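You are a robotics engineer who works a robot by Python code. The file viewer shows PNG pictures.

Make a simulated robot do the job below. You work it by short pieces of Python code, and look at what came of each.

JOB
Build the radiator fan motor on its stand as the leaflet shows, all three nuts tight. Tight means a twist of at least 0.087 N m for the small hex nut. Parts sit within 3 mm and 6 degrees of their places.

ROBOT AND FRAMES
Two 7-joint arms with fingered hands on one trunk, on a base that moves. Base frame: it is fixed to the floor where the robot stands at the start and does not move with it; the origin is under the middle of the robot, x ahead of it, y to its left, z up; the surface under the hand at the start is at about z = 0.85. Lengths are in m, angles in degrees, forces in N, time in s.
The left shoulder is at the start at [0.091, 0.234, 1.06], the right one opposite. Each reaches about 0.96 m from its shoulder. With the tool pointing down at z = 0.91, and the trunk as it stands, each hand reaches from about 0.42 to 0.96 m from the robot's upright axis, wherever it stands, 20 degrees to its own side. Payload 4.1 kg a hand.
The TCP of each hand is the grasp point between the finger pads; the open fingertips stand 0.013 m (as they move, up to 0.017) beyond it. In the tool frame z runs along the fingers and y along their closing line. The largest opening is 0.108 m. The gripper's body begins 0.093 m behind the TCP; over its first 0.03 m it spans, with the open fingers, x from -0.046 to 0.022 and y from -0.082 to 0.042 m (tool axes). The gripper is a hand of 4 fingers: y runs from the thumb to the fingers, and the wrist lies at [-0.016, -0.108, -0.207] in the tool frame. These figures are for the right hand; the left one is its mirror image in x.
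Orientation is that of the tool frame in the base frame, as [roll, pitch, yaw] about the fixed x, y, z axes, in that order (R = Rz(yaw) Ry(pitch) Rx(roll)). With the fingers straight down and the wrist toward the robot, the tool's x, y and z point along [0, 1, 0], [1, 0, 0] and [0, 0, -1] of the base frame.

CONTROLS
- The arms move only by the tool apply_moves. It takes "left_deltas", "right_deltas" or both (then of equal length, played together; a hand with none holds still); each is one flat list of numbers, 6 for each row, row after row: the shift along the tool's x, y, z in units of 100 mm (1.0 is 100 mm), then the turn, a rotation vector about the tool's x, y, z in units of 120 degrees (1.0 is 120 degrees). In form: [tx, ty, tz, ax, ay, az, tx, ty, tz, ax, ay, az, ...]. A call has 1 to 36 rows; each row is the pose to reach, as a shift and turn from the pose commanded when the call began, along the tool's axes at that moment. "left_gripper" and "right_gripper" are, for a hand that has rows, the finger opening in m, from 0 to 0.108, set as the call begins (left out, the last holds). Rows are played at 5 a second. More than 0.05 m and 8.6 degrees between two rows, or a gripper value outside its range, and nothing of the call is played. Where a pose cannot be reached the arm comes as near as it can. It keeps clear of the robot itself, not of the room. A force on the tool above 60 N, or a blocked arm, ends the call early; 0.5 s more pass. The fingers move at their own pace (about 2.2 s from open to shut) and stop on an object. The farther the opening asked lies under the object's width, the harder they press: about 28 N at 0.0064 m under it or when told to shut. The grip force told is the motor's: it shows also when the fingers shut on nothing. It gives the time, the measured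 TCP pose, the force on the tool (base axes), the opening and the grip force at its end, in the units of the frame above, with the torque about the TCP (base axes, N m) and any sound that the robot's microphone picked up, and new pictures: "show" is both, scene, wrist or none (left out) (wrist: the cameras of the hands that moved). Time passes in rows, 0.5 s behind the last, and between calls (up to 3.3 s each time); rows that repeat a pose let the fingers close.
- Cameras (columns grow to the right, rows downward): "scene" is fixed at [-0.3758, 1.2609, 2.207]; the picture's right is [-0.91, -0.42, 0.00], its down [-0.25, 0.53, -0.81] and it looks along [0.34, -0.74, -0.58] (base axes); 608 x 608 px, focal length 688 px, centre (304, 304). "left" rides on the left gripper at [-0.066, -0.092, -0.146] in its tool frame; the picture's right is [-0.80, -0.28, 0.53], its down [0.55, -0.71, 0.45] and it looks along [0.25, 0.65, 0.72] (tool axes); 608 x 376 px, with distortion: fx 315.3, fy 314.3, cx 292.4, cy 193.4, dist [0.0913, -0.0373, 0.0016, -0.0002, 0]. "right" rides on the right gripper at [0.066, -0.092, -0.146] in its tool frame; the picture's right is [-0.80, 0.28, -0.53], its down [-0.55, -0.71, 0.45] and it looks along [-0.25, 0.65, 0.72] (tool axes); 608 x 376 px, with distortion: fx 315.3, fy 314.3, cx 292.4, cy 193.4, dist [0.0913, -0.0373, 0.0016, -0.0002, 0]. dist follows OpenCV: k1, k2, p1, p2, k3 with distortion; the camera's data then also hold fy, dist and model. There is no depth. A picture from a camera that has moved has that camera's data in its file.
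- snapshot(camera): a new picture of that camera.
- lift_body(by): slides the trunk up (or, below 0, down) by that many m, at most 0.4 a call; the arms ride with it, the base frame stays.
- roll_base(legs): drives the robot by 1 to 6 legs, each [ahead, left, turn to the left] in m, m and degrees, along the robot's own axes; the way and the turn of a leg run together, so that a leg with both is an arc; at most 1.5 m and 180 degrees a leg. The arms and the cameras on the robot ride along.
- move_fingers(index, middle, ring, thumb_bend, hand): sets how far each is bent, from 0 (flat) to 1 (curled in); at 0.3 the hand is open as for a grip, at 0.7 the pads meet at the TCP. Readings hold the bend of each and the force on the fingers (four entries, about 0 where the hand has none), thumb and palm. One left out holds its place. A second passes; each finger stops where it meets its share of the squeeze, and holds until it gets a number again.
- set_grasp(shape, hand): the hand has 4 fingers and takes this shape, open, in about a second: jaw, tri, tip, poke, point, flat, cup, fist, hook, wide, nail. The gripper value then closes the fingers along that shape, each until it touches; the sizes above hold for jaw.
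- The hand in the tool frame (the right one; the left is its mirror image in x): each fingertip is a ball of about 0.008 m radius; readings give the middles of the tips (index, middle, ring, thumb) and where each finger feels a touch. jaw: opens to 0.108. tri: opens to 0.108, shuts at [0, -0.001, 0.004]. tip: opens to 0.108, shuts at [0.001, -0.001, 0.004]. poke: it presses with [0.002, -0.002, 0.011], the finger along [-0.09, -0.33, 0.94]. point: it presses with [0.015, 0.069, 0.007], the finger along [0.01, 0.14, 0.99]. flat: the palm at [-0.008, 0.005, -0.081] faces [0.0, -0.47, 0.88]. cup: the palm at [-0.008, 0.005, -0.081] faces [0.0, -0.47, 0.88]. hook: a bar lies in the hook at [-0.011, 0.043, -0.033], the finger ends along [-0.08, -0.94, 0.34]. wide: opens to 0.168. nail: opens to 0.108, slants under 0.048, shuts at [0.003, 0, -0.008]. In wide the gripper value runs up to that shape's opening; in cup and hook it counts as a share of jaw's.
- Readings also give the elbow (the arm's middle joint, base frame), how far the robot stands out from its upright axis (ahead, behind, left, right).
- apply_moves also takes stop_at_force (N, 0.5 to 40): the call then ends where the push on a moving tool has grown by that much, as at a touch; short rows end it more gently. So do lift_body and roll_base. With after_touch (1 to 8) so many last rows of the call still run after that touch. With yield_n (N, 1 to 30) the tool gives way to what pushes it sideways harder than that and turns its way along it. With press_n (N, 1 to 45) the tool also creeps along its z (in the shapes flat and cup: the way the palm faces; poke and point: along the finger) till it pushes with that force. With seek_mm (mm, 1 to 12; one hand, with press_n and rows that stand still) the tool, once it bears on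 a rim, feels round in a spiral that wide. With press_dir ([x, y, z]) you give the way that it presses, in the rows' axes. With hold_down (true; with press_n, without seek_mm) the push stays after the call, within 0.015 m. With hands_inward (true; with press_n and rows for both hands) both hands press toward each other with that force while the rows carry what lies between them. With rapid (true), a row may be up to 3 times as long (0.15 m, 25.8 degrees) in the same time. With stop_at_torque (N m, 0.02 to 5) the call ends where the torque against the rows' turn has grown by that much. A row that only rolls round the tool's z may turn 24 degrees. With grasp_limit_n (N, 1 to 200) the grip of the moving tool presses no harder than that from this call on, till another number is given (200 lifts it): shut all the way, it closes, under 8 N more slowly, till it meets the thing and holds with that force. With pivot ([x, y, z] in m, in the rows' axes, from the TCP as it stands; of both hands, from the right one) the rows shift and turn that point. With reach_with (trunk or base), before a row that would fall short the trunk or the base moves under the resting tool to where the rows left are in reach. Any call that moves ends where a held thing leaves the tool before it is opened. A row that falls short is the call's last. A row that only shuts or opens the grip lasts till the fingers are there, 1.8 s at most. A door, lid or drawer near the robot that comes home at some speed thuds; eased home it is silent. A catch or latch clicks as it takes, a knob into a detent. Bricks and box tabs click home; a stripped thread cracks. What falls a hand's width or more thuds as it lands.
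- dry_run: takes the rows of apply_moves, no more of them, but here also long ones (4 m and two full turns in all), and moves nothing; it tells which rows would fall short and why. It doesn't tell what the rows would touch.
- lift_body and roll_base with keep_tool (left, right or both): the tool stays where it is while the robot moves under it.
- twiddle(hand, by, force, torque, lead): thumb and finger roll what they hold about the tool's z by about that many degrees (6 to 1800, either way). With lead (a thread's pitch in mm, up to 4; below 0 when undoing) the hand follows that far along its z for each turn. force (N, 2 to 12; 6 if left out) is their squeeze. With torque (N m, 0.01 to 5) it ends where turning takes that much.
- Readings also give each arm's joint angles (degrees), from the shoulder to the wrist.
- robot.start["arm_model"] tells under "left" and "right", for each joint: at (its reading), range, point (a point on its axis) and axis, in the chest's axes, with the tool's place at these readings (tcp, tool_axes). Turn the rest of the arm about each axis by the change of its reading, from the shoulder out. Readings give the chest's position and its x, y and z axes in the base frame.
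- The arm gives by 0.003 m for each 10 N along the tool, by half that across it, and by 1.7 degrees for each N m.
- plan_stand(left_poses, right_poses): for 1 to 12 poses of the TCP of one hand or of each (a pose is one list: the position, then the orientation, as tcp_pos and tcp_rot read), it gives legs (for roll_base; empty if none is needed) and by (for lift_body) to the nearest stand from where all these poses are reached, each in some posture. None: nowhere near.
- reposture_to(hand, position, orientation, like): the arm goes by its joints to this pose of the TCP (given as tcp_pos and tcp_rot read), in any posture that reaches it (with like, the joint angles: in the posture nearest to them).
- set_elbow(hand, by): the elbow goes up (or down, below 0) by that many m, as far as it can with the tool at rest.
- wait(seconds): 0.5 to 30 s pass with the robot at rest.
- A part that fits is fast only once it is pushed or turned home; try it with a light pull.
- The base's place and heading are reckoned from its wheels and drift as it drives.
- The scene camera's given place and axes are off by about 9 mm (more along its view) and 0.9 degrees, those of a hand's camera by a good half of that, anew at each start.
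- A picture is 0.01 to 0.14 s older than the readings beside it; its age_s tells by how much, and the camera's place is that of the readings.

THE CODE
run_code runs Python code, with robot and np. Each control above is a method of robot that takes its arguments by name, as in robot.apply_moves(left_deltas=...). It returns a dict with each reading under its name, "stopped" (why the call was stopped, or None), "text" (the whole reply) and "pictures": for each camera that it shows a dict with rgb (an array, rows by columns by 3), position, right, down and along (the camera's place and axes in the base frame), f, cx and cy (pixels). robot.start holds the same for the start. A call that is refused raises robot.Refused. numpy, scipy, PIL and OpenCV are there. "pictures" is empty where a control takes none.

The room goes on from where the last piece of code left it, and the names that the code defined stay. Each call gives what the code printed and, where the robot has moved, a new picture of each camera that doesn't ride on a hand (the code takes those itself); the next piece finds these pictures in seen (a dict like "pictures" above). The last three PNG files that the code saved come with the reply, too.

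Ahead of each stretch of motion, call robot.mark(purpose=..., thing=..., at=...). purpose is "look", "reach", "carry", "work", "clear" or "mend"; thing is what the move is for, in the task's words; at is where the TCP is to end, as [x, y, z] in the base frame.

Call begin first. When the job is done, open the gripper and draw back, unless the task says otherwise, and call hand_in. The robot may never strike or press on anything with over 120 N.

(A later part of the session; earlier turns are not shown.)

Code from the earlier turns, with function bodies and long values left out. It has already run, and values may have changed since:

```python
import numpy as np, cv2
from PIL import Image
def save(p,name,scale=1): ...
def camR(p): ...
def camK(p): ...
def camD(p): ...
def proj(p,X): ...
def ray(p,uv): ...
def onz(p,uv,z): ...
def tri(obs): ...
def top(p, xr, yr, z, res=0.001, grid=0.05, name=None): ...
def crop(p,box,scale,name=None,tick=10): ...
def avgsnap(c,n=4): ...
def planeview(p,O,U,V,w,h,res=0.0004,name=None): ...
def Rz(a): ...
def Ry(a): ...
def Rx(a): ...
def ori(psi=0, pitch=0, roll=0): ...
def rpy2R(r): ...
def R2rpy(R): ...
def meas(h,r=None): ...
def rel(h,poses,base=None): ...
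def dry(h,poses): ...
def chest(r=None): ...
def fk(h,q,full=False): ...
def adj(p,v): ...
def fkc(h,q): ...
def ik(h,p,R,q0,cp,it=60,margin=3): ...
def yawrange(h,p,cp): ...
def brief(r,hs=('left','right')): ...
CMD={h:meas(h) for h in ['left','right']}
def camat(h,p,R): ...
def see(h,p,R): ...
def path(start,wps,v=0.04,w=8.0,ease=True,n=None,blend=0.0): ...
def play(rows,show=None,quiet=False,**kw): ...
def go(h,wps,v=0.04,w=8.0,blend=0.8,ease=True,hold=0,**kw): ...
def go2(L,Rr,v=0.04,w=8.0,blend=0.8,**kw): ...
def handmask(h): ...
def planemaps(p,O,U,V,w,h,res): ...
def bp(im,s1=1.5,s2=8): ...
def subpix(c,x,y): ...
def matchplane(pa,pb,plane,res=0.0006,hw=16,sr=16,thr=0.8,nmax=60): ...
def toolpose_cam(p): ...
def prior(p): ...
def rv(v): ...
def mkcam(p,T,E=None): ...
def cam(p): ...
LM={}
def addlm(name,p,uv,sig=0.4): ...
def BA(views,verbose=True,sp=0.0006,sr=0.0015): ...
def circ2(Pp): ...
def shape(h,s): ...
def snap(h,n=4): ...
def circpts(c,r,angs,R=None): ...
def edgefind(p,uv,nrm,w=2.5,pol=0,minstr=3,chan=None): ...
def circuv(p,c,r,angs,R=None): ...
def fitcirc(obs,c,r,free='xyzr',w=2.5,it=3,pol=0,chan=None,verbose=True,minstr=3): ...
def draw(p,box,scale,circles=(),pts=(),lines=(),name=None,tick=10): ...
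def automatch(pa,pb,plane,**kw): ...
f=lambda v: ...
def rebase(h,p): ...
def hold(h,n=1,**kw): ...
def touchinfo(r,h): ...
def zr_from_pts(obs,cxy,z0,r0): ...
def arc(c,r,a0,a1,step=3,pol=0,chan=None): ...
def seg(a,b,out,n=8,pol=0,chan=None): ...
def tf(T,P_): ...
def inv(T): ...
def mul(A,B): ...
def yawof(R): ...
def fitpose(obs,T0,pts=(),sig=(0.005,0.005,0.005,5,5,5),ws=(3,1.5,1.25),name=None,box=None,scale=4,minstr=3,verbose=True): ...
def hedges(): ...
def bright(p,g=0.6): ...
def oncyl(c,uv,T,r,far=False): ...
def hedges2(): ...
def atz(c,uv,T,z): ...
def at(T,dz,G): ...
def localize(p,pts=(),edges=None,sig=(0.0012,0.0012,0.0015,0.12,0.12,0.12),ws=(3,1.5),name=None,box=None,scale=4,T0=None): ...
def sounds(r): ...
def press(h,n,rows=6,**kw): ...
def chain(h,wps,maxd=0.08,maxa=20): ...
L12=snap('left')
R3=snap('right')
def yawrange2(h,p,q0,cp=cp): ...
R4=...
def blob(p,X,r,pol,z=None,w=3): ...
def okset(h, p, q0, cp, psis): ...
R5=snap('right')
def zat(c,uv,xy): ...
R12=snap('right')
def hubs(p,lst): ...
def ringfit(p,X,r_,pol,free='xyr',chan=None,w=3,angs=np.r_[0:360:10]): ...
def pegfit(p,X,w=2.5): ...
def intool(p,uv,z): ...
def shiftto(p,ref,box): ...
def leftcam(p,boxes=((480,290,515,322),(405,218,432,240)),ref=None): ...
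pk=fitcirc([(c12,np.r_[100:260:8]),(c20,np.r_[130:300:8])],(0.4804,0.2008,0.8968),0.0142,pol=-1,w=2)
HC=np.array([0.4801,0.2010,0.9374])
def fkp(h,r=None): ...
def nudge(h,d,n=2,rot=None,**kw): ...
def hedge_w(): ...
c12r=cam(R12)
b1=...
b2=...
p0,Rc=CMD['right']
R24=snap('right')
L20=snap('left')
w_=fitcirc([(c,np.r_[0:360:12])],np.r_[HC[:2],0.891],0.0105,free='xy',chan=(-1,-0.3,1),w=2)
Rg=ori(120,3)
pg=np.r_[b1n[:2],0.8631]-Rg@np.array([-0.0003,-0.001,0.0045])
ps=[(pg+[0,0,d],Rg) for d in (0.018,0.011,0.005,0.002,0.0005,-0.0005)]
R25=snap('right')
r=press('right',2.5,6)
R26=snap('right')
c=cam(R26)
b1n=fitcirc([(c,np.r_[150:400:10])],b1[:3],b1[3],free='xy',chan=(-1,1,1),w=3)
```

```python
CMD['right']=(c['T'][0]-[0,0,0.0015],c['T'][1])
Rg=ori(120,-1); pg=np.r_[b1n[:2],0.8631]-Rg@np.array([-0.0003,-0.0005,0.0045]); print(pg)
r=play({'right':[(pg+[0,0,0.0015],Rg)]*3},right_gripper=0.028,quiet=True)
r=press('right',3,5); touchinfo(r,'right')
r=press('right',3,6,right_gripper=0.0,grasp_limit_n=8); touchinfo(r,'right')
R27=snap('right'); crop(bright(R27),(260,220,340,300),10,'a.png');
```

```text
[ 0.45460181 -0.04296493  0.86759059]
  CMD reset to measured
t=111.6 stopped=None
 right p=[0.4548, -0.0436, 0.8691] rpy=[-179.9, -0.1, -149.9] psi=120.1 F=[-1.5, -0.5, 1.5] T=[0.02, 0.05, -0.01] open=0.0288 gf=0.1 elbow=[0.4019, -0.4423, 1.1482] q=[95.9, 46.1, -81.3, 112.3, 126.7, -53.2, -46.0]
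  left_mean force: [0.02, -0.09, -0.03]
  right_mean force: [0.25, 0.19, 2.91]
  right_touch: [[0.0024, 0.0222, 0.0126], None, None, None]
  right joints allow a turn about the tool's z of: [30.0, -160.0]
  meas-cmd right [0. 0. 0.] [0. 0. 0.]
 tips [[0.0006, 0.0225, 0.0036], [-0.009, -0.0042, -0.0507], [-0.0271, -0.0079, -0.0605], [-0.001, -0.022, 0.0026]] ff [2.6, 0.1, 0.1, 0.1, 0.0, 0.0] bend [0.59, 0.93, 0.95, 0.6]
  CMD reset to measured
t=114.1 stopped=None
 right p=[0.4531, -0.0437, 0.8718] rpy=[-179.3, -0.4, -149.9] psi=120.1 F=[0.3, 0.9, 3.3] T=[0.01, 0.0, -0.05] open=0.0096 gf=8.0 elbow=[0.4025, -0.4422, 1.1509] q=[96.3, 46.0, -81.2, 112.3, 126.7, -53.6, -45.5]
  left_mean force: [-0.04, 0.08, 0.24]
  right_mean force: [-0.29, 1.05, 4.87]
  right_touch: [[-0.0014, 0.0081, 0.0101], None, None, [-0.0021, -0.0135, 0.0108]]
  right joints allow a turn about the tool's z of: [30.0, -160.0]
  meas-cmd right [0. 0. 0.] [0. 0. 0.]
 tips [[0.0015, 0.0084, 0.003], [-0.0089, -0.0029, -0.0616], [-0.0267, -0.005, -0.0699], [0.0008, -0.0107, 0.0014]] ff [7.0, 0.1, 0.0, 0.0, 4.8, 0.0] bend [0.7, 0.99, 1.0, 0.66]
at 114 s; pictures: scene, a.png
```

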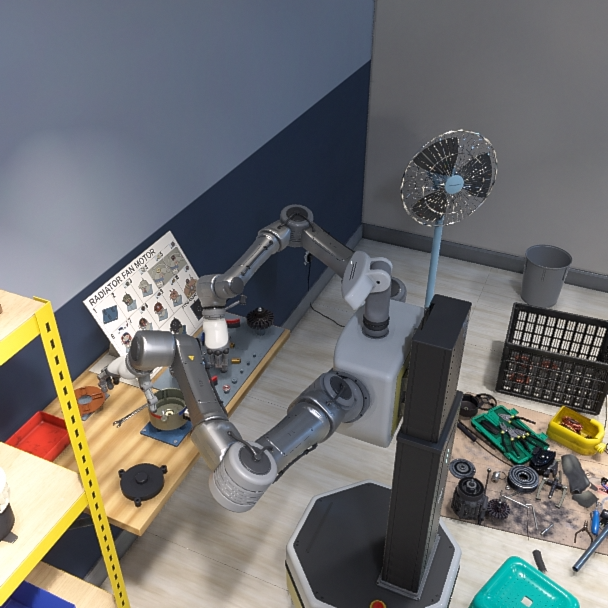

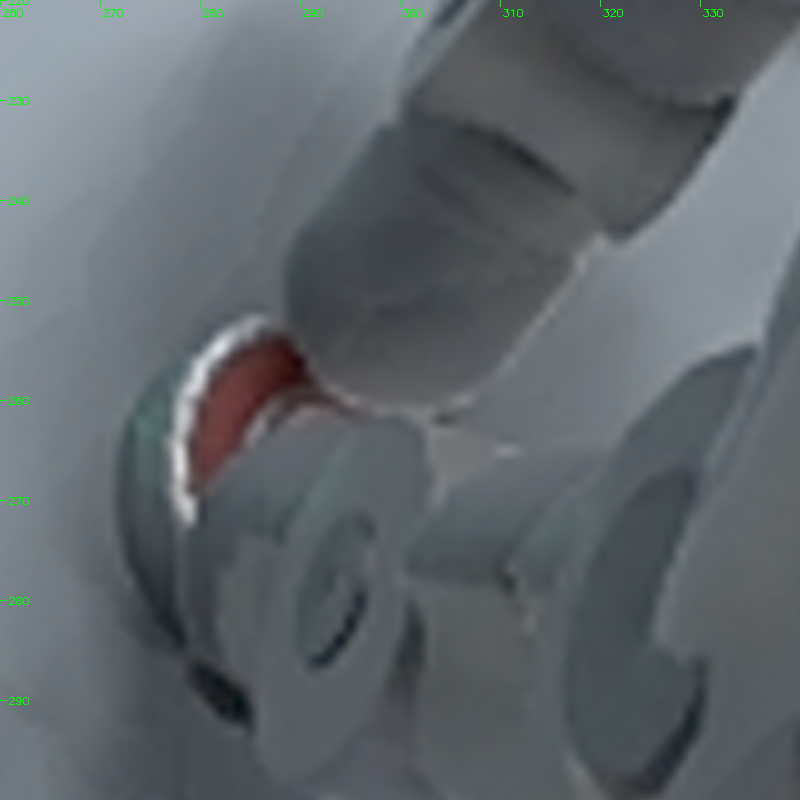

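```python
robot.mark(purpose='mend',thing='ball bearing',at=[0.404,0.0315,0.8736])
r=hold('right',1,right_gripper=0.034,quiet=True)
CMD['right']=(meas('right')[0]-[0,0,0.001],meas('right')[1]); p0,Rc=CMD['right']
Rg=ori(100); pg=np.r_[b2[:2],0.8736]-Rg@np.array([-0.0003,-0.001,0])
robot.mark(purpose='reach',thing='ball bearing on the peg',at=pg.tolist())
r=go('right',[(p0+[0,0,0.035],Rc),(pg+[0.003,-0.01,0.04],ori(102)),(pg+[0,0,0.02],Rg)],v=0.022,blend=0.7)
R28=snap('right'); c=cam(R28)
b2n=fitcirc([(c,np.r_[130:330:10])],b2[:3],b2[3],free='xy',chan=(-1,1,1),w=4)
draw(bright(c),(240,215,340,315),9,[b2n],name='a.png');
```

```text
t=117.5 stopped=None
 right p=[0.4032, 0.0307, 0.895] rpy=[-179.9, 0.1, -169.7] psi=100.3 F=[0.3, -0.7, 0.2] T=[0.01, 0.02, -0.01] open=0.0362 gf=0.0 elbow=[0.3869, -0.3864, 1.2374] q=[112.3, 41.8, -95.2, 124.5, 108.5, -28.2, -3.4]
  right joints allow a turn about the tool's z of: [0.0, -180.0]
  meas-cmd right [-0.3 -0.8  1.4] [-0.08 -0.12  0.3 ]
circle [0.403  0.03   0.8724 0.0092] n [20] med 0.15
at 117 s; pictures: scene, a.png
```

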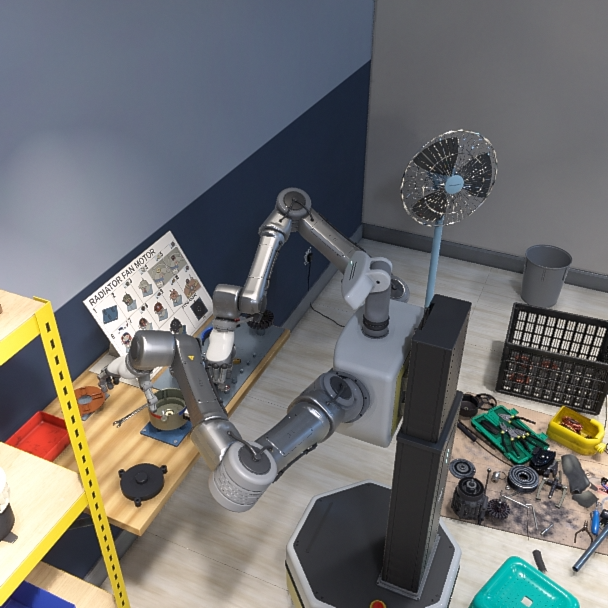

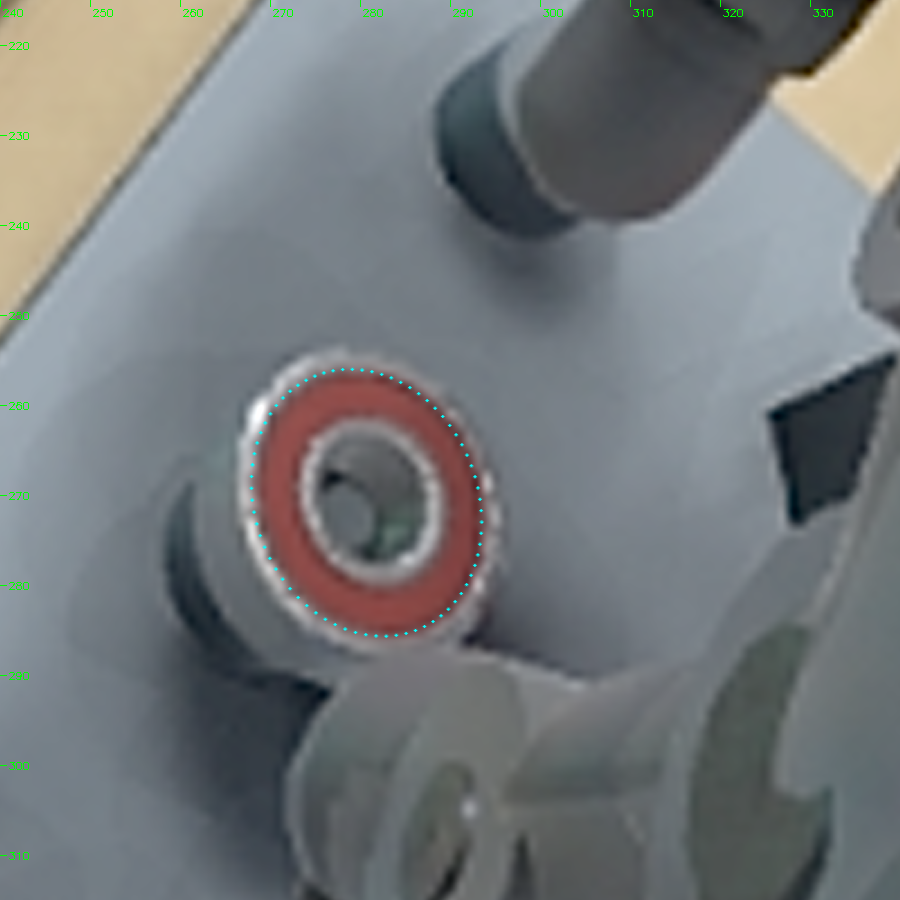

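```python
rebase('right',R28)
pg=np.r_[b2n[:2],0.8732]-Rg@np.array([0.0,-0.001,0])
r=go('right',[(pg,Rg)],v=0.009,ease=False,quiet=True)
r=hold('right',1,right_gripper=0.0,grasp_limit_n=8); touchinfo(r,'right')
R29=snap('right')
robot.mark(purpose='carry',thing='ball bearing',at=[0.4801,0.202,0.908])
if r['right_opening']>0.016 and r['right_touch'][0][2]<0.0065:
    ps=[(pg+[0,0,d],Rg) for d in (0.006,0.018)]
    ps+=path(ps[-1],[(pg+[0.005,0.02,0.10],Rg),((0.465,0.16,0.995),Rg),((0.4801,0.202,0.99),Rg),((0.4801,0.202,0.945),Rg),((0.4801,0.202,0.922),Rg)],v=0.026,w=7.5,blend=0.8)
    r=play({'right':ps}); touchinfo(r,'right')
    R30=snap('right'); L21=snap('left'); cl=leftcam(L21)
    c=localize(R30,edges=hedge_w(),ws=(4,2,1.25),name='b.png',box=(100,120,480,376),scale=3)
    Image.fromarray(np.hstack([crop(bright(p),(260,220,340,300),7) for p in (R29,R30)]+[crop(bright(L21),(455,165,535,245),7)])).save('a.png')
```

```text
rebase right [ 0.3 -0.6  1.7] [-0.1  -0.18  0.28]
t=120.3 stopped=None
 right p=[0.4024, 0.0331, 0.873] rpy=[179.6, 0.0, -170.1] psi=99.9 F=[0.9, 0.2, -0.3] T=[0.01, 0.0, 0.0] open=0.0208 gf=8.4 elbow=[0.3909, -0.3832, 1.2293] q=[111.4, 40.6, -98.4, 125.3, 103.3, -24.8, 0.0]
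  left_mean force: [0.1, -0.31, -0.19]
  right_mean force: [-0.16, -0.05, 0.07]
  right_touch: [[0.0011, 0.0089, 0.0045], None, None, [0.0005, -0.0125, 0.0032]]
  right joints allow a turn about the tool's z of: [0.0, -190.0]
  meas-cmd right [-0.4  2.1 -0.2] [ 0.39  0.07 -0.1 ]
 tips [[0.0015, 0.0139, 0.0044], [-0.0092, -0.004, -0.0562], [-0.027, -0.0074, -0.0654], [-0.0012, -0.0181, 0.0024]] ff [7.0, 0.1, 0.0, 0.0, 7.0, 0.0] bend [0.65, 0.96, 0.98, 0.62]
t=124.6 stopped=None
 right p=[0.4787, 0.2025, 0.9225] rpy=[179.6, 0.0, -170.1] psi=99.9 F=[-1.0, 0.6, 0.1] T=[-0.01, 0.04, 0.0] open=0.018 gf=8.1 elbow=[0.4072, -0.2263, 1.1866] q=[110.5, 16.5, -83.7, 85.0, 120.7, -43.7, -16.8]
  right_touch: [[0.0009, 0.0098, 0.0039], None, None, [-0.0003, -0.0111, 0.0024]]
  right joints allow a turn about the tool's z of: [30.0, -60.0]
  meas-cmd right [-1.4  0.5  0.5] [ 0.39  0.07 -0.1 ]
 tips [[0.0017, 0.0151, 0.0039], [-0.0088, -0.0029, -0.0633], [-0.0268, -0.0057, -0.0699], [0.0003, -0.018, 0.0028]] ff [6.0, 0.1, 0.0, 0.0, 6.0, 0.0] bend [0.64, 1.0, 1.0, 0.62]
left shift [(array([ 0.32, -0.12], dtype=float32), 0.99), (array([ 0.29, -0.05], dtype=float32), 0.96)]
localize d [ 0.9 -0.9  1.1] [ 0.16  0.1  -0.11] res []
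at 125 s; pictures: scene, b.png, a.png
```

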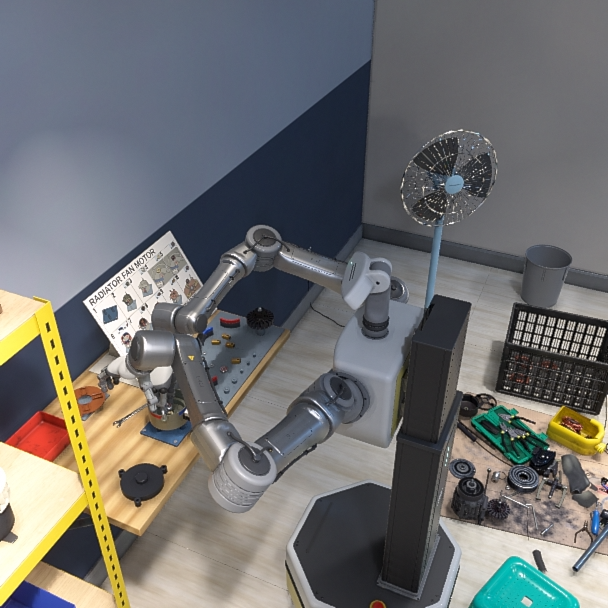

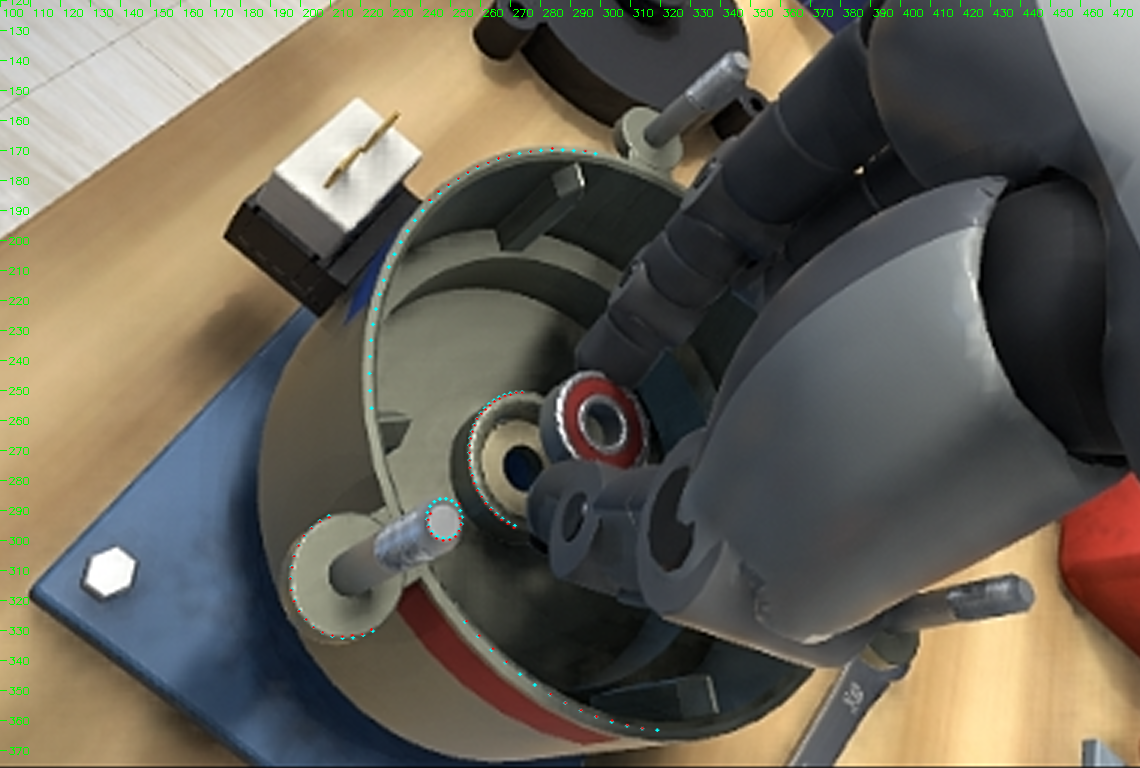

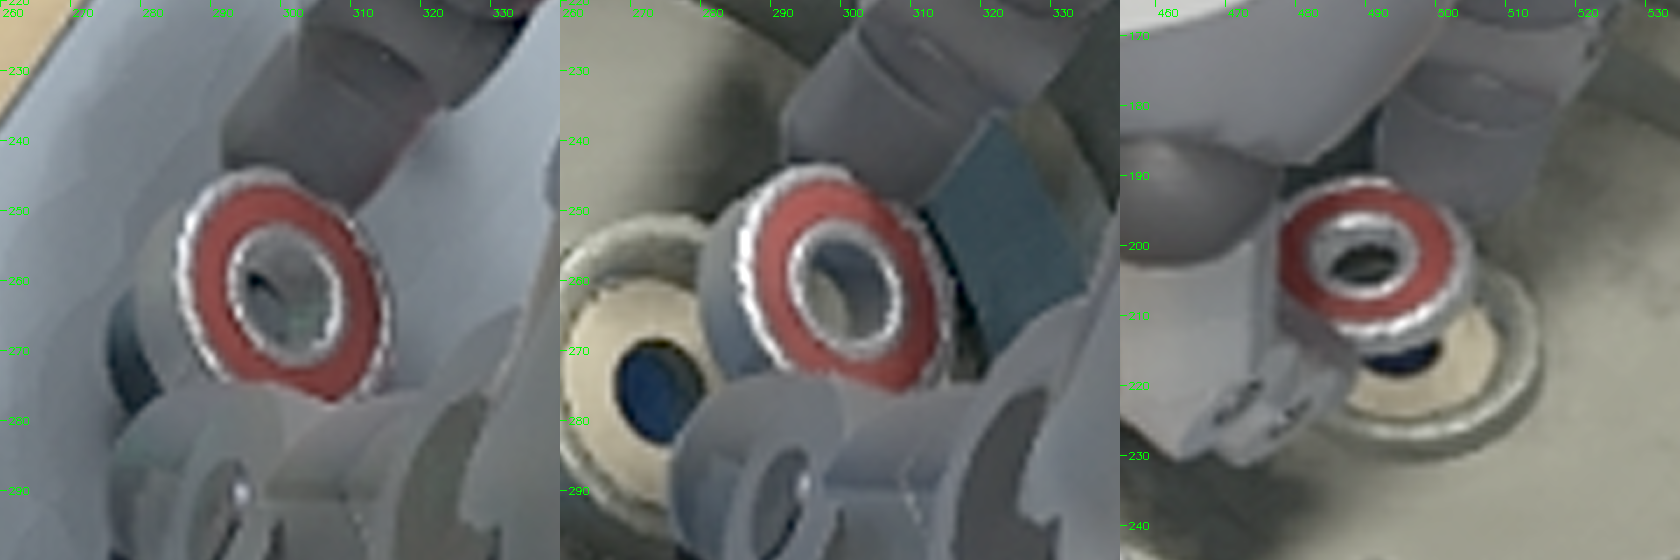

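```python
def brgfit(cams,X0,name=None):
    x_=fitcirc([(c_,np.r_[0:360:10]) for c_ in cams],X0,0.0092,free='xyz',chan=(-1,0.5,0.5),w=3,minstr=12)
    if name:
        ims=[]
        for c_ in cams:
            u=proj(c_,x_[:3])[0].round().astype(int); ims.append(draw(bright(c_),(u[0]-40,u[1]-35,u[0]+40,u[1]+40),9,[x_,pk]))
        Image.fromarray(np.hstack(ims)).save(name)
    return x_[:3]
Xb=brgfit([cl,c],tri([(cl,(489.5,201.3)),(c,(301,261.5))])[0])
gb=tf(inv(c['T']),Xb)[0]; print(gb)
rebase('right',R30)
pt=np.r_[HC[:2],0]-Rg@gb; pt[2]=0.9098
r=play({'right':[(pt+[0,0,d],Rg) for d in (0.008,0.003,0.0)]})
R31=snap('right'); L22=snap('left'); cl=leftcam(L22)
c=localize(R31,edges=hedge_w(),ws=(4,2,1.25))
Xb=brgfit([cl,c],tf(c['T'],gb)[0],'a.png'); print('off',((Xb-HC)*1000).round(1),tf(inv(c['T']),Xb))
```

```text
circle [0.4816 0.2024 0.9212 0.0092] n [25, 27] med 0.24
[-0.00071519  0.00035724  0.00329034]
rebase right [ 0.9 -0.1  2.5] [ 0.53  0.1  -0.28]
t=125.5 stopped=None
 right p=[0.4778, 0.2011, 0.9081] rpy=[-179.9, -0.1, -170.3] psi=99.7 F=[-0.8, -0.7, 0.8] T=[0.02, -0.01, 0.02] open=0.018 gf=7.7 elbow=[0.4065, -0.2301, 1.1828] q=[109.9, 16.2, -84.8, 85.9, 119.4, -42.6, -16.0]
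  right_touch: [[0.0005, 0.0099, 0.0047], None, None, [-0.0008, -0.0117, 0.0035]]
  right joints allow a turn about the tool's z of: [30.0, -60.0]
  meas-cmd right [-1.7  0.6 -1.7] [-0.12  0.08 -0.3 ]
left shift [(array([ 0.22, -0.1 ], dtype=float32), 0.99), (array([0.19, 0.06], dtype=float32), 0.97)]
localize d [ 0.6 -0.7  1.1] [ 0.01  0.02 -0.1 ] res []
circle [0.4798 0.2007 0.9066 0.0092] n [23, 29] med 0.18
off [ -0.3  -0.3 -30.8] [[-0.00067268  0.00022272  0.00313907]]
at 126 s; pictures: scene, a.png
```

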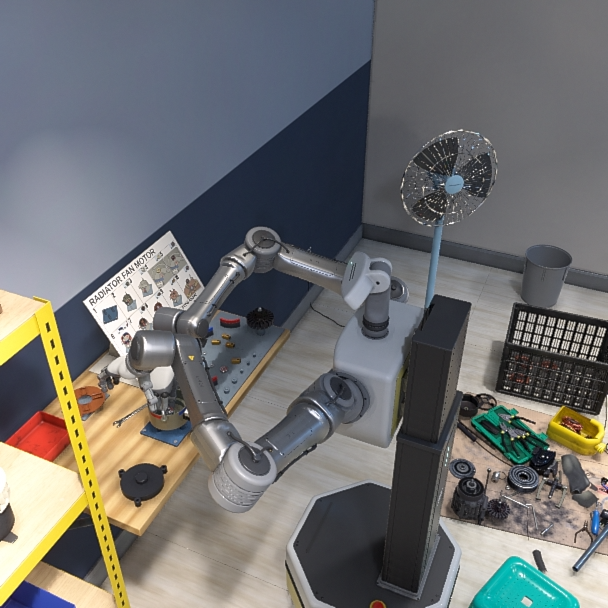

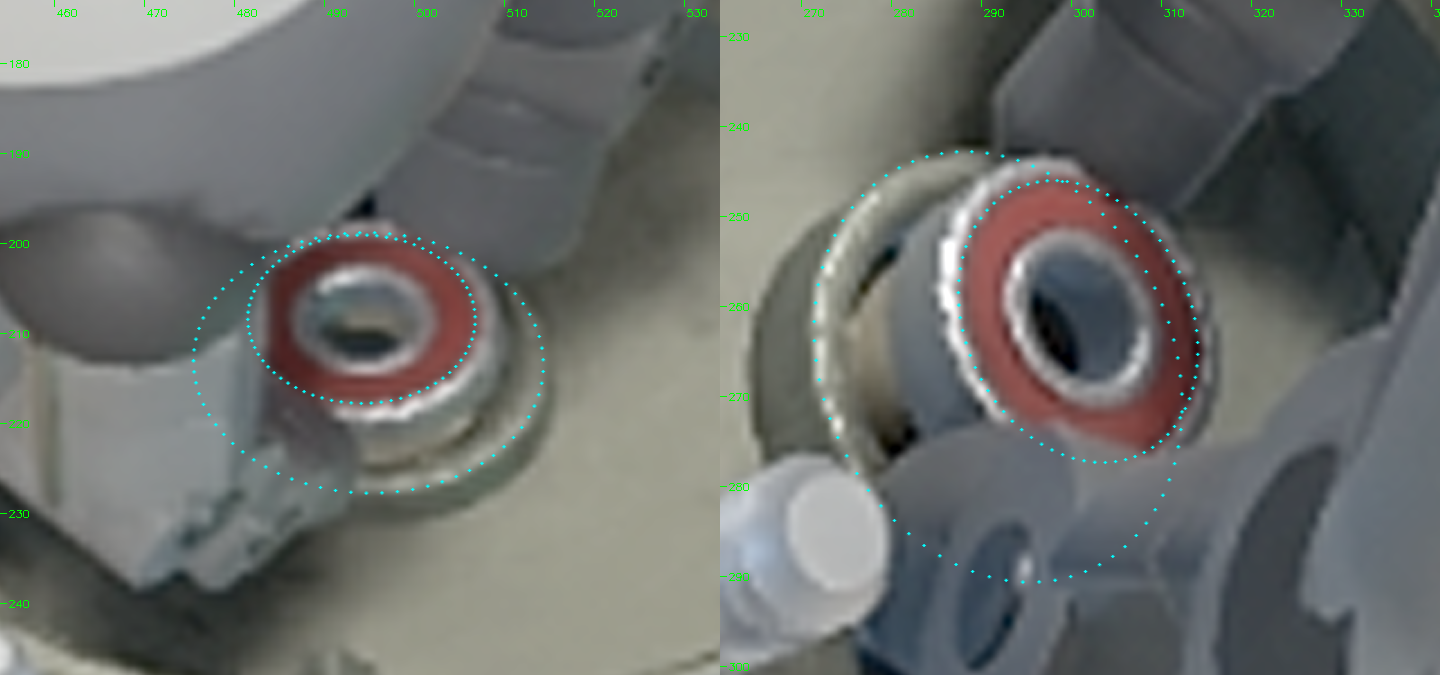

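```python
robot.mark(purpose='clear',thing='ball bearing',at=CMD['right'][0].tolist())
r=hold('right',1,right_gripper=0.028); touchinfo(r,'right'); sounds(r)
R32=snap('right'); L23=snap('left'); cl=leftcam(L23)
c=localize(R32,edges=hedge_w()[1:],ws=(4,2,1.25))
Xb=brgfit([cl,c],np.r_[HC[:2],0.899],'a.png'); print(Xb)
```

```text
t=127.0 stopped=None
 right p=[0.4779, 0.2009, 0.9078] rpy=[-179.9, -0.1, -170.3] psi=99.7 F=[-0.5, 0.0, 0.7] T=[0.0, -0.02, -0.01] open=0.0277 gf=0.1 elbow=[0.4065, -0.2301, 1.1828] q=[109.9, 16.2, -84.8, 85.9, 119.4, -42.6, -16.0]
  left_mean force: [0.2, -0.12, -0.01]
  right_mean force: [-0.24, -0.05, 0.35]
  right joints allow a turn about the tool's z of: [30.0, -60.0]
  meas-cmd right [-1.6  0.4 -2. ] [-0.12  0.08 -0.3 ]
 tips [[-0.0004, 0.0224, 0.0055], [-0.0087, -0.0053, -0.0565], [-0.0269, -0.0063, -0.0635], [-0.0008, -0.0225, 0.0026]] ff [0.0, 0.0, 0.0, 0.0, 0.0, 0.0] bend [0.59, 0.96, 0.97, 0.59]
left shift [(array([ 0.31, -0.11], dtype=float32), 0.99), (array([0.22, 0.02], dtype=float32), 0.96)]
localize d [ 0.6 -0.7  0.8] [-0.16  0.01 -0.09] res []
circle [0.4802 0.2008 0.8984 0.0092] n [36, 36] med 0.16
[0.48022941 0.20082432 0.89842929]
at 127 s; pictures: scene, a.png
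```

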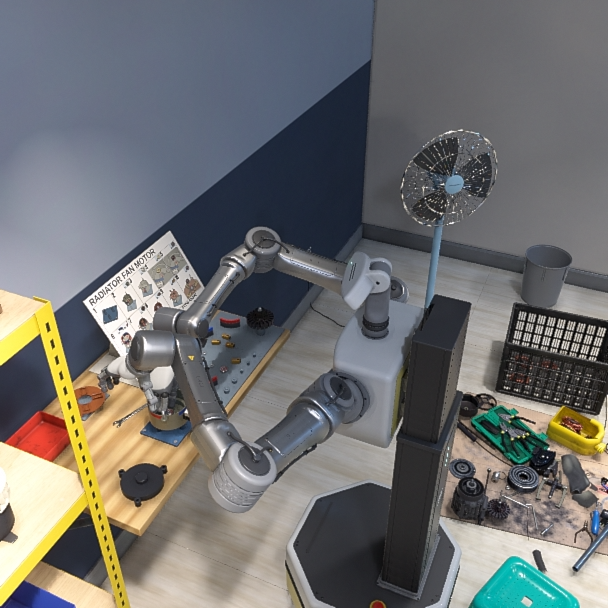

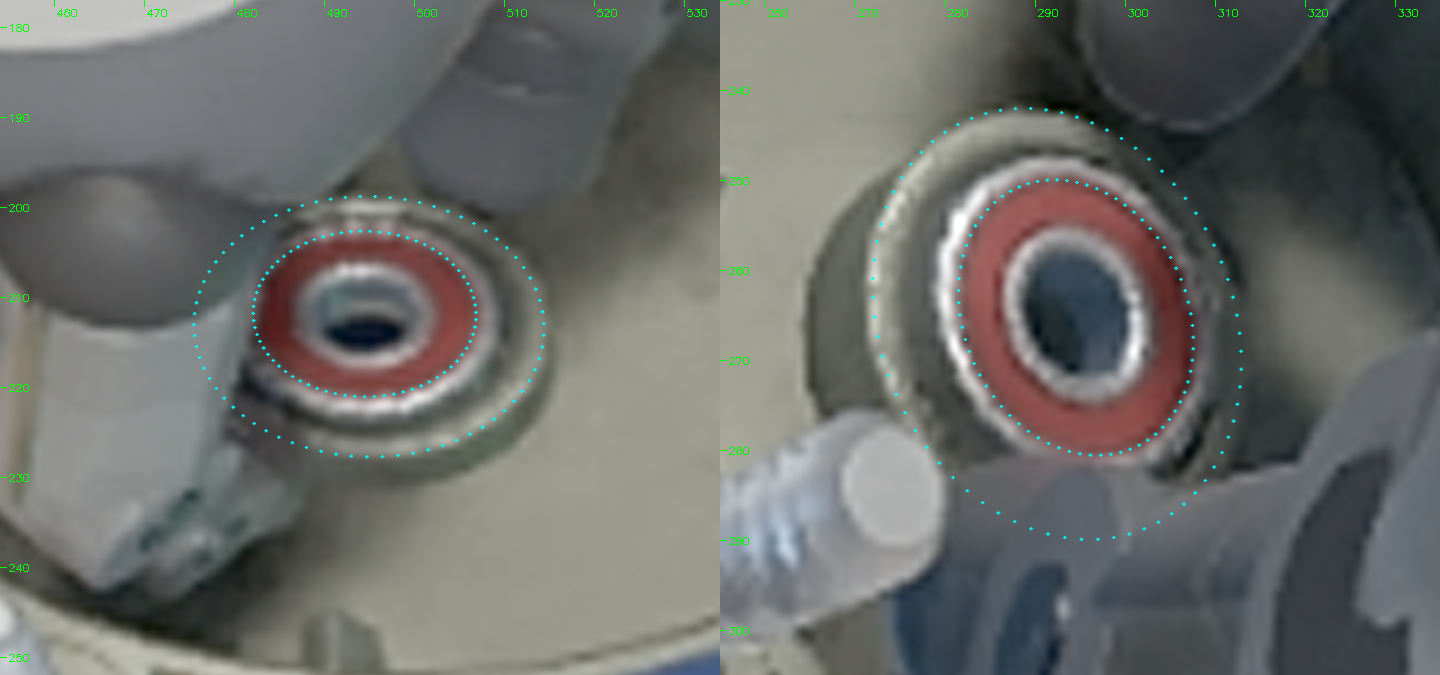

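```python
rebase('right',R32); p0,Rc=CMD['right']
robot.mark(purpose='work',thing='ball bearing',at=p0.tolist())
r=play({'right':[(p0+[0,0,0.006],Rc)]},quiet=True)
r=hold('right',1,right_gripper=0.002,quiet=True); touchinfo(r,'right')
r=press('right',9,6); touchinfo(r,'right')
```

```text
rebase right [-0.1 -0.3 -0.8] [-0.27  0.05 -0.33]
 tips [[0.0016, 0.0012, 0.0046], [-0.0084, -0.0043, -0.0517], [-0.0271, -0.007, -0.0612], [0.0016, -0.0097, 0.004]] ff [0.0, 0.0, 0.0, 0.0, 0.0, 0.0] bend [0.7, 0.94, 0.96, 0.7]
  CMD reset to measured
t=130.9 stopped=None
 right p=[0.4787, 0.2015, 0.912] rpy=[179.9, 0.1, -170.1] psi=99.9 F=[-1.1, -0.6, 9.2] T=[0.04, 0.08, -0.01] open=0.0 gf=7.8 elbow=[0.4073, -0.2238, 1.181] q=[109.7, 16.3, -84.3, 85.8, 119.3, -43.0, -16.0]
  left_mean force: [0.06, 0.36, 0.07]
  right_mean force: [-0.37, -0.33, 7.81]
  right_touch: [[0.0038, 0.0041, 0.0106], None, None, None]
  right joints allow a turn about the tool's z of: [30.0, -60.0]
  meas-cmd right [0. 0. 0.] [0. 0. 0.]
 tips [[0.0019, 0.0027, 0.0052], [-0.0094, -0.0042, -0.0526], [-0.0274, -0.0074, -0.0611], [0.0016, -0.0097, 0.004]] ff [11.1, 0.0, 0.1, 0.0, 0.0, 0.1] bend [0.7, 0.94, 0.96, 0.7]
at 131 s; pictures: scene
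```

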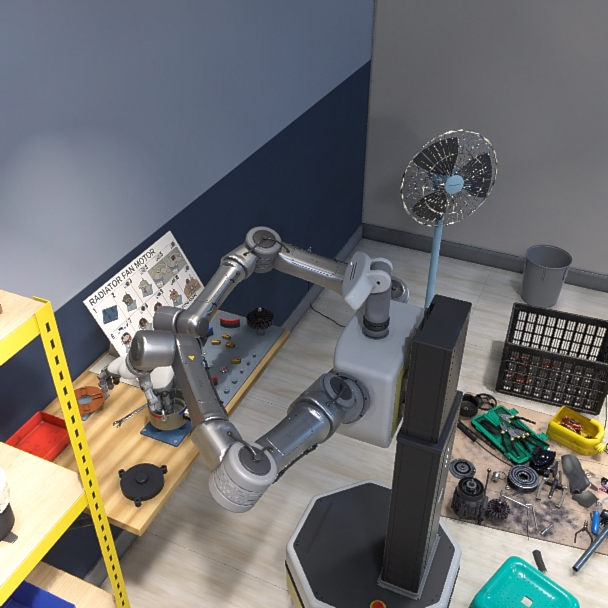

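```python
Image.fromarray(np.hstack([crop(bright(R4),(105,190,240,280),6),crop(bright(R4),(235,270,285,360),6)])).save('a.png')
Image.fromarray(np.hstack([crop(bright(R3),(85,100,145,175),9),crop(bright(R3),(220,158,295,233),9)])).save('b.png')
Image.fromarray(np.hstack([crop(bright(R3),(150,70,235,155),7),crop(bright(R4),(0,115,85,200),7),crop(bright(L12),(523,5,608,90),7)])).save('c.png')
```

```text
at 131 s; pictures: a.png, b.png, c.png
```

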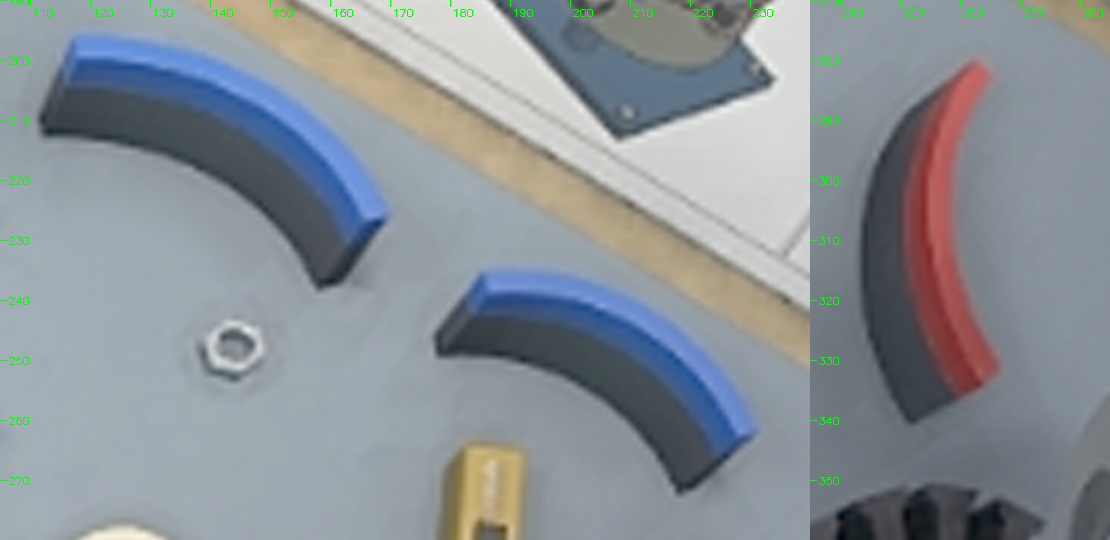

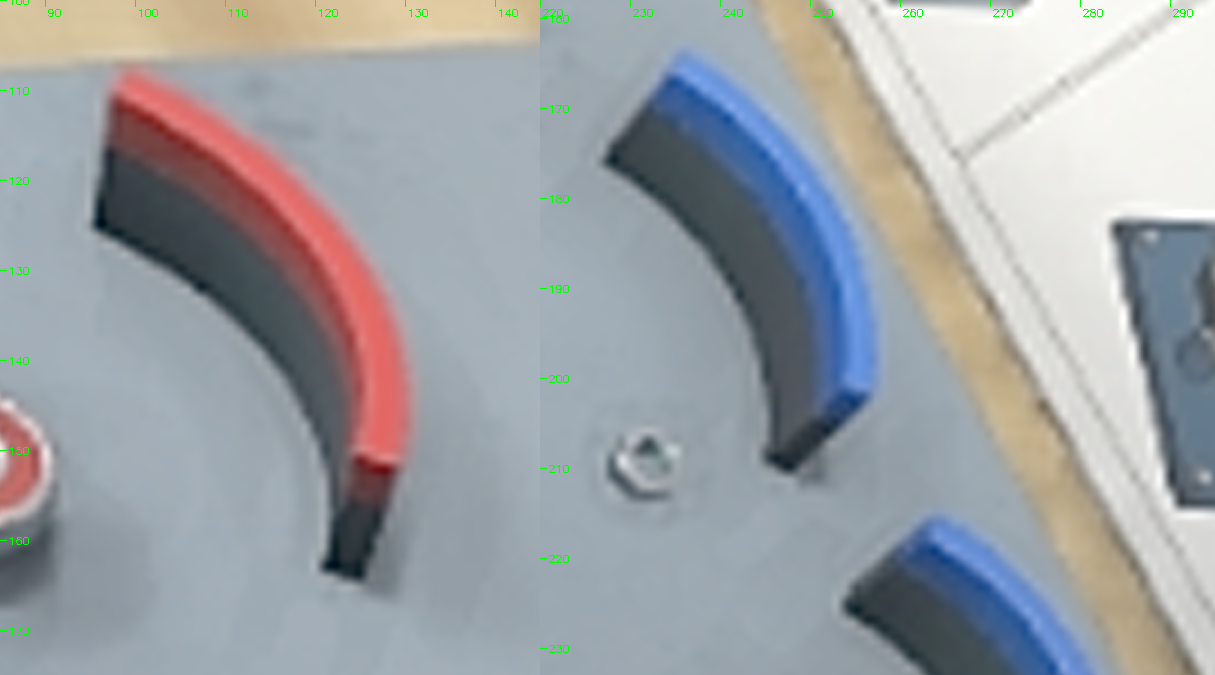

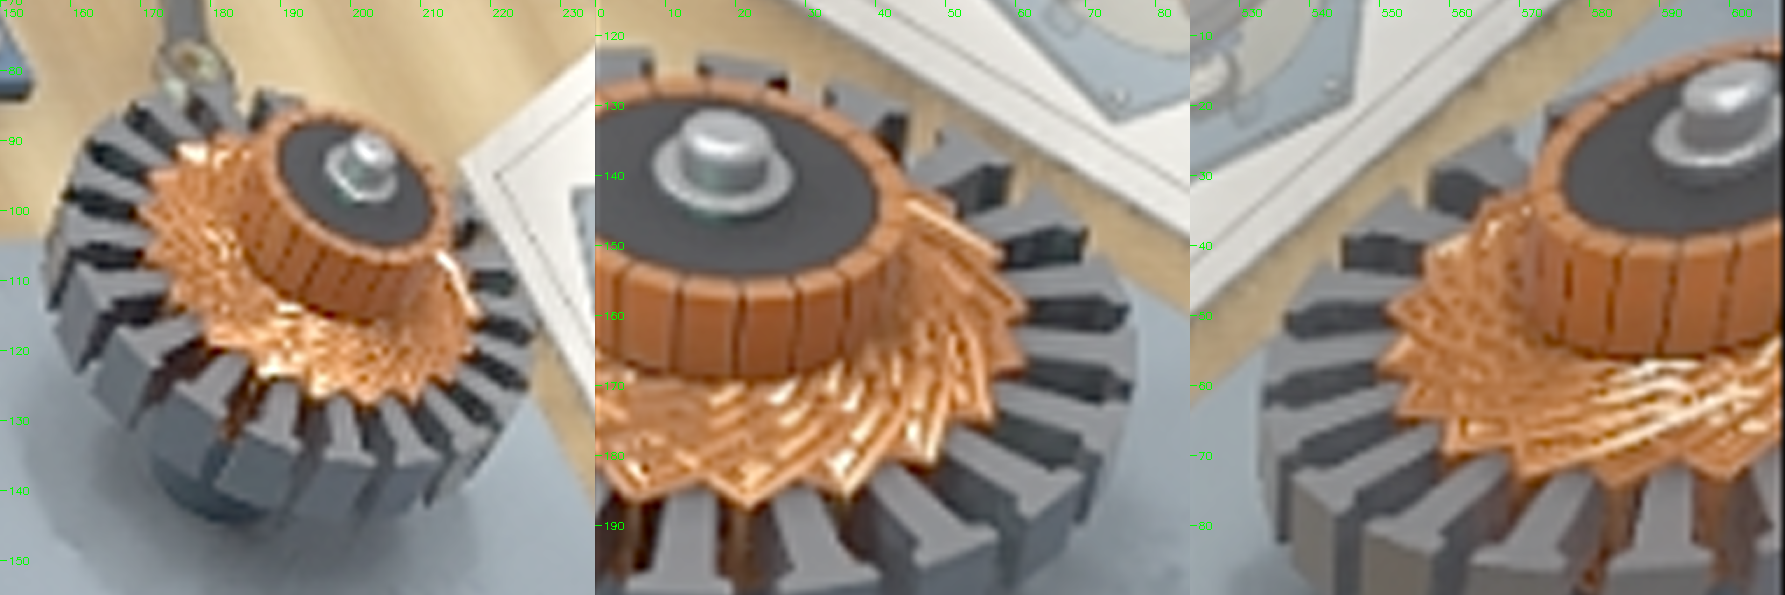

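```python
c3,c4,c12r,c12=cam(R3),cam(R4),cam(R12),cam(L12)
# red 1: left end inner top, left outer top, right inner top, right outer top, left inner bottom, right inner bottom, right outer bottom
r1={'Li':((97.6,110.6),(287.6,66.2)),'Lo':((99.2,107.6),(291.8,65.6)),'Ri':((124.2,150.6),(274.2,105.2)),'Ro':((129.4,151.7),(276.2,109.6)),'Lib':((95.2,125.2),(272.4,89)),'Rib':((120.6,163.4),(257.2,127.8)),'Rob':((125.4,164.6),(260.0,132.2))}
Q={}
for k,(a_,b_) in r1.items(): Q[k],e=tri([(c3,a_),(c12r,b_)]); print(k,Q[k].round(4),np.abs(e).max())
print('chord in',np.linalg.norm(Q['Li']-Q['Ri']),'out',np.linalg.norm(Q['Lo']-Q['Ro']),np.linalg.norm(Q['Lib']-Q['Rib']))
print('rotor tip',tri([(c3,(203.3,91.3)),(c4,(18.7,134.3)),(c12,(600.3,18))]),'collar',tri([(c3,(201.8,94)),(c4,(18.3,139.5)),(c12,(598.5,23.5))]))
RO=tri([(c3,(201.8,94)),(c4,(18.3,139.5)),(c12,(598.5,23.5))])[0]
cm=fitcirc([(c3,np.r_[0:360:10]),(c4,np.r_[180:400:10]),(c12,np.r_[60:200:10])],RO-[0,0,0.002],0.0155,chan=(1,0,-1),w=3)
draw(c3,(150,70,235,155),9,[cm,np.r_[RO[:2],0.92,0.042],np.r_[RO[:2],0.90,0.042]],name='a.png');
```

```text
Li [0.4353 0.0718 0.885 ] 0.5
Lo [0.438  0.0749 0.8861] 0.5
Ri [0.4423 0.015  0.8851] 0.4
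Ro [0.4459 0.0115 0.8862] 0.5
Lib [0.4355 0.0725 0.8557] 0.4
Rib [0.4424 0.0151 0.8557] 0.0
Rob [0.4463 0.0117 0.8567] 0.1
chord in 0.057228996929163195 out 0.06394994382050476 0.0578434594681743
rotor tip (array([0.53245709, 0.04008777, 0.95201327]), [array([-0.2,  0.2]), array([-0.7,  0.4]), array([-0.7, -0.7])]) collar (array([0.53257838, 0.04024655, 0.94629903]), [array([-0.2,  0.5]), array([-0.6, -0.5]), array([-0.2, -0.4])])
circle [0.5327 0.0399 0.9431 0.0142] n [36, 21, 9] med 0.14
at 131 s; pictures: a.png
```

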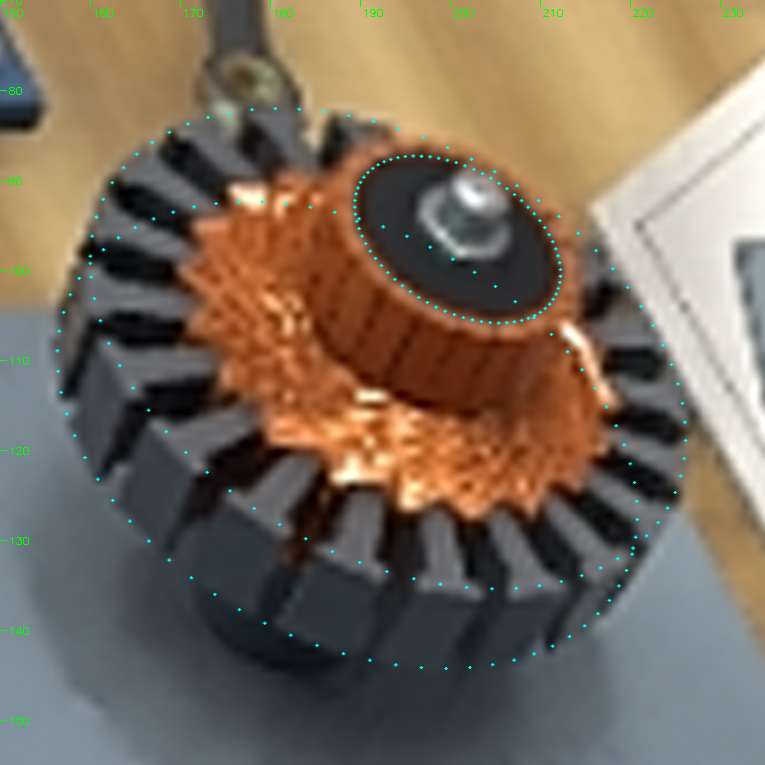

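```python
MRO,MRI,MA,MH=0.0495,0.0445,40.25,0.0298
def mp(r_,a_,z=0): return np.array([r_*np.cos(np.radians(a_)),r_*np.sin(np.radians(a_)),z])
MC={'Lo':mp(MRO,MA),'Li':mp(MRI,MA),'Ro':mp(MRO,-MA),'Ri':mp(MRI,-MA)}
for k in list(MC): MC[k+'b']=MC[k]-[0,0,MH]
flat=(0.02,0.02,0.0003,0.1,0.1,30)
MAG={}
MAG['R1']=fitpose([],(np.array([0.405,0.039,0.8857]),Rz(7)),pts=[(c3,MC[k],v[0]) for k,v in r1.items()]+[(c12r,MC[k],v[1]) for k,v in r1.items()],sig=flat)
MAG['BA']=fitpose([],(np.array([0.53,-0.065,0.8857]),Rz(0)),pts=[(c4,MC['Lo'],(117.3,195.6)),(c4,MC['Ro'],(169.8,226)),(c4,MC['Lib'],(112,211.8)),(c4,MC['Rib'],(158,238)),(c3,MC['Lo'],(236,163.6)),(c3,MC['Ro'],(256.8,202.2)),(c3,MC['Lib'],(227,176)),(c3,MC['Rib'],(245,209))],sig=flat)
MAG['BB']=fitpose([],(np.array([0.53,-0.152,0.8857]),Rz(0)),pts=[(c4,MC['Lo'],(185.5,235)),(c4,MC['Ro'],(231.3,262)),(c4,MC['Lib'],(178,249)),(c4,MC['Rib'],(218.3,272.3)),(c3,MC['Lo'],(264,215.3)),(c3,MC['Lib'],(253.7,225.3))],sig=flat)
MAG['R2']=fitpose([],(np.array([0.56,-0.28,0.8857]),Rz(105)),pts=[(c4,MC['Ro'],(262.5,280)),(c4,MC['Ri'],(265.3,282.5)),(c4,MC['Li'],(266.6,331.2)),(c4,MC['Lo'],(263.3,333.8)),(c4,MC['Lob'],(252,340.3))],sig=flat)
def magwire(T):
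    a_=np.linspace(-MA,MA,21); L=[]
    for z in (0,-MH): L.append(tf(T,np.array([mp(MRO,a,z) for a in a_]+[mp(MRI,a,z) for a in a_[::-1]]+[mp(MRO,-MA,z)])))
    return L
draw(c4,(100,180,300,350),6,lines=sum([magwire(MAG[k]) for k in ['BA','BB','R2']],[]),name='a.png')
def slot(a_,dz=0): return (HC+[0,0,dz],Rz(a_-0.6))
def maggrasp(T,al,thumb_out=False,depth=0.0045):
    Rr=ori(yawof(T[1])+al+(180 if thumb_out else 0)); P_=tf(T,mp(0.047,al,-depth))[0]
    return P_-Rr@np.array([0.0005,-0.001,0.0035]),Rr
for k,sl_,al,to in [('R2',90,0,False),('R1',-90,25,True),('BA',180,-15,False),('BB',0,17,False)]:
    g=maggrasp(MAG[k],al,to); pl=maggrasp(slot(sl_,0.012),al,to)
    print(k,g[0].round(3),pl[0].round(3),yawof(MAG[k][1]))
```

```text
pose [0.4049 0.0391 0.8856] yaw 7.09 zaxis [-0.06 -0.  ] n 28 med px 0.31 sd [0.09 0.22 0.18] [0.09 0.09 0.15]
pose [ 0.5348 -0.0651  0.8858] yaw -0.54 zaxis [-0.06 -0.02] n 16 med px 0.33 sd [0.25 0.25 0.29] [0.1 0.1 0.3]
pose [ 0.5341 -0.1502  0.8858] yaw -0.65 zaxis [-0.05  0.  ] n 12 med px 0.39 sd [0.27 0.29 0.29] [0.1  0.1  0.36]
pose [ 0.5556 -0.2766  0.8856] yaw 110.86 zaxis [-0.03  0.03] n 10 med px 0.23 sd [0.3  0.25 0.3 ] [0.1  0.1  0.36]
R2 [ 0.539 -0.232  0.885] [0.481 0.249 0.948] 110.85589871015488
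R1 [0.444 0.064 0.885] [0.5   0.159 0.948] 7.094540116252713
BA [ 0.581 -0.078  0.885] [0.434 0.214 0.948] -0.5419195453027349
BB [ 0.58  -0.137  0.885] [0.526 0.214 0.948] -0.6526533139641083
at 131 s; pictures: a.png
```

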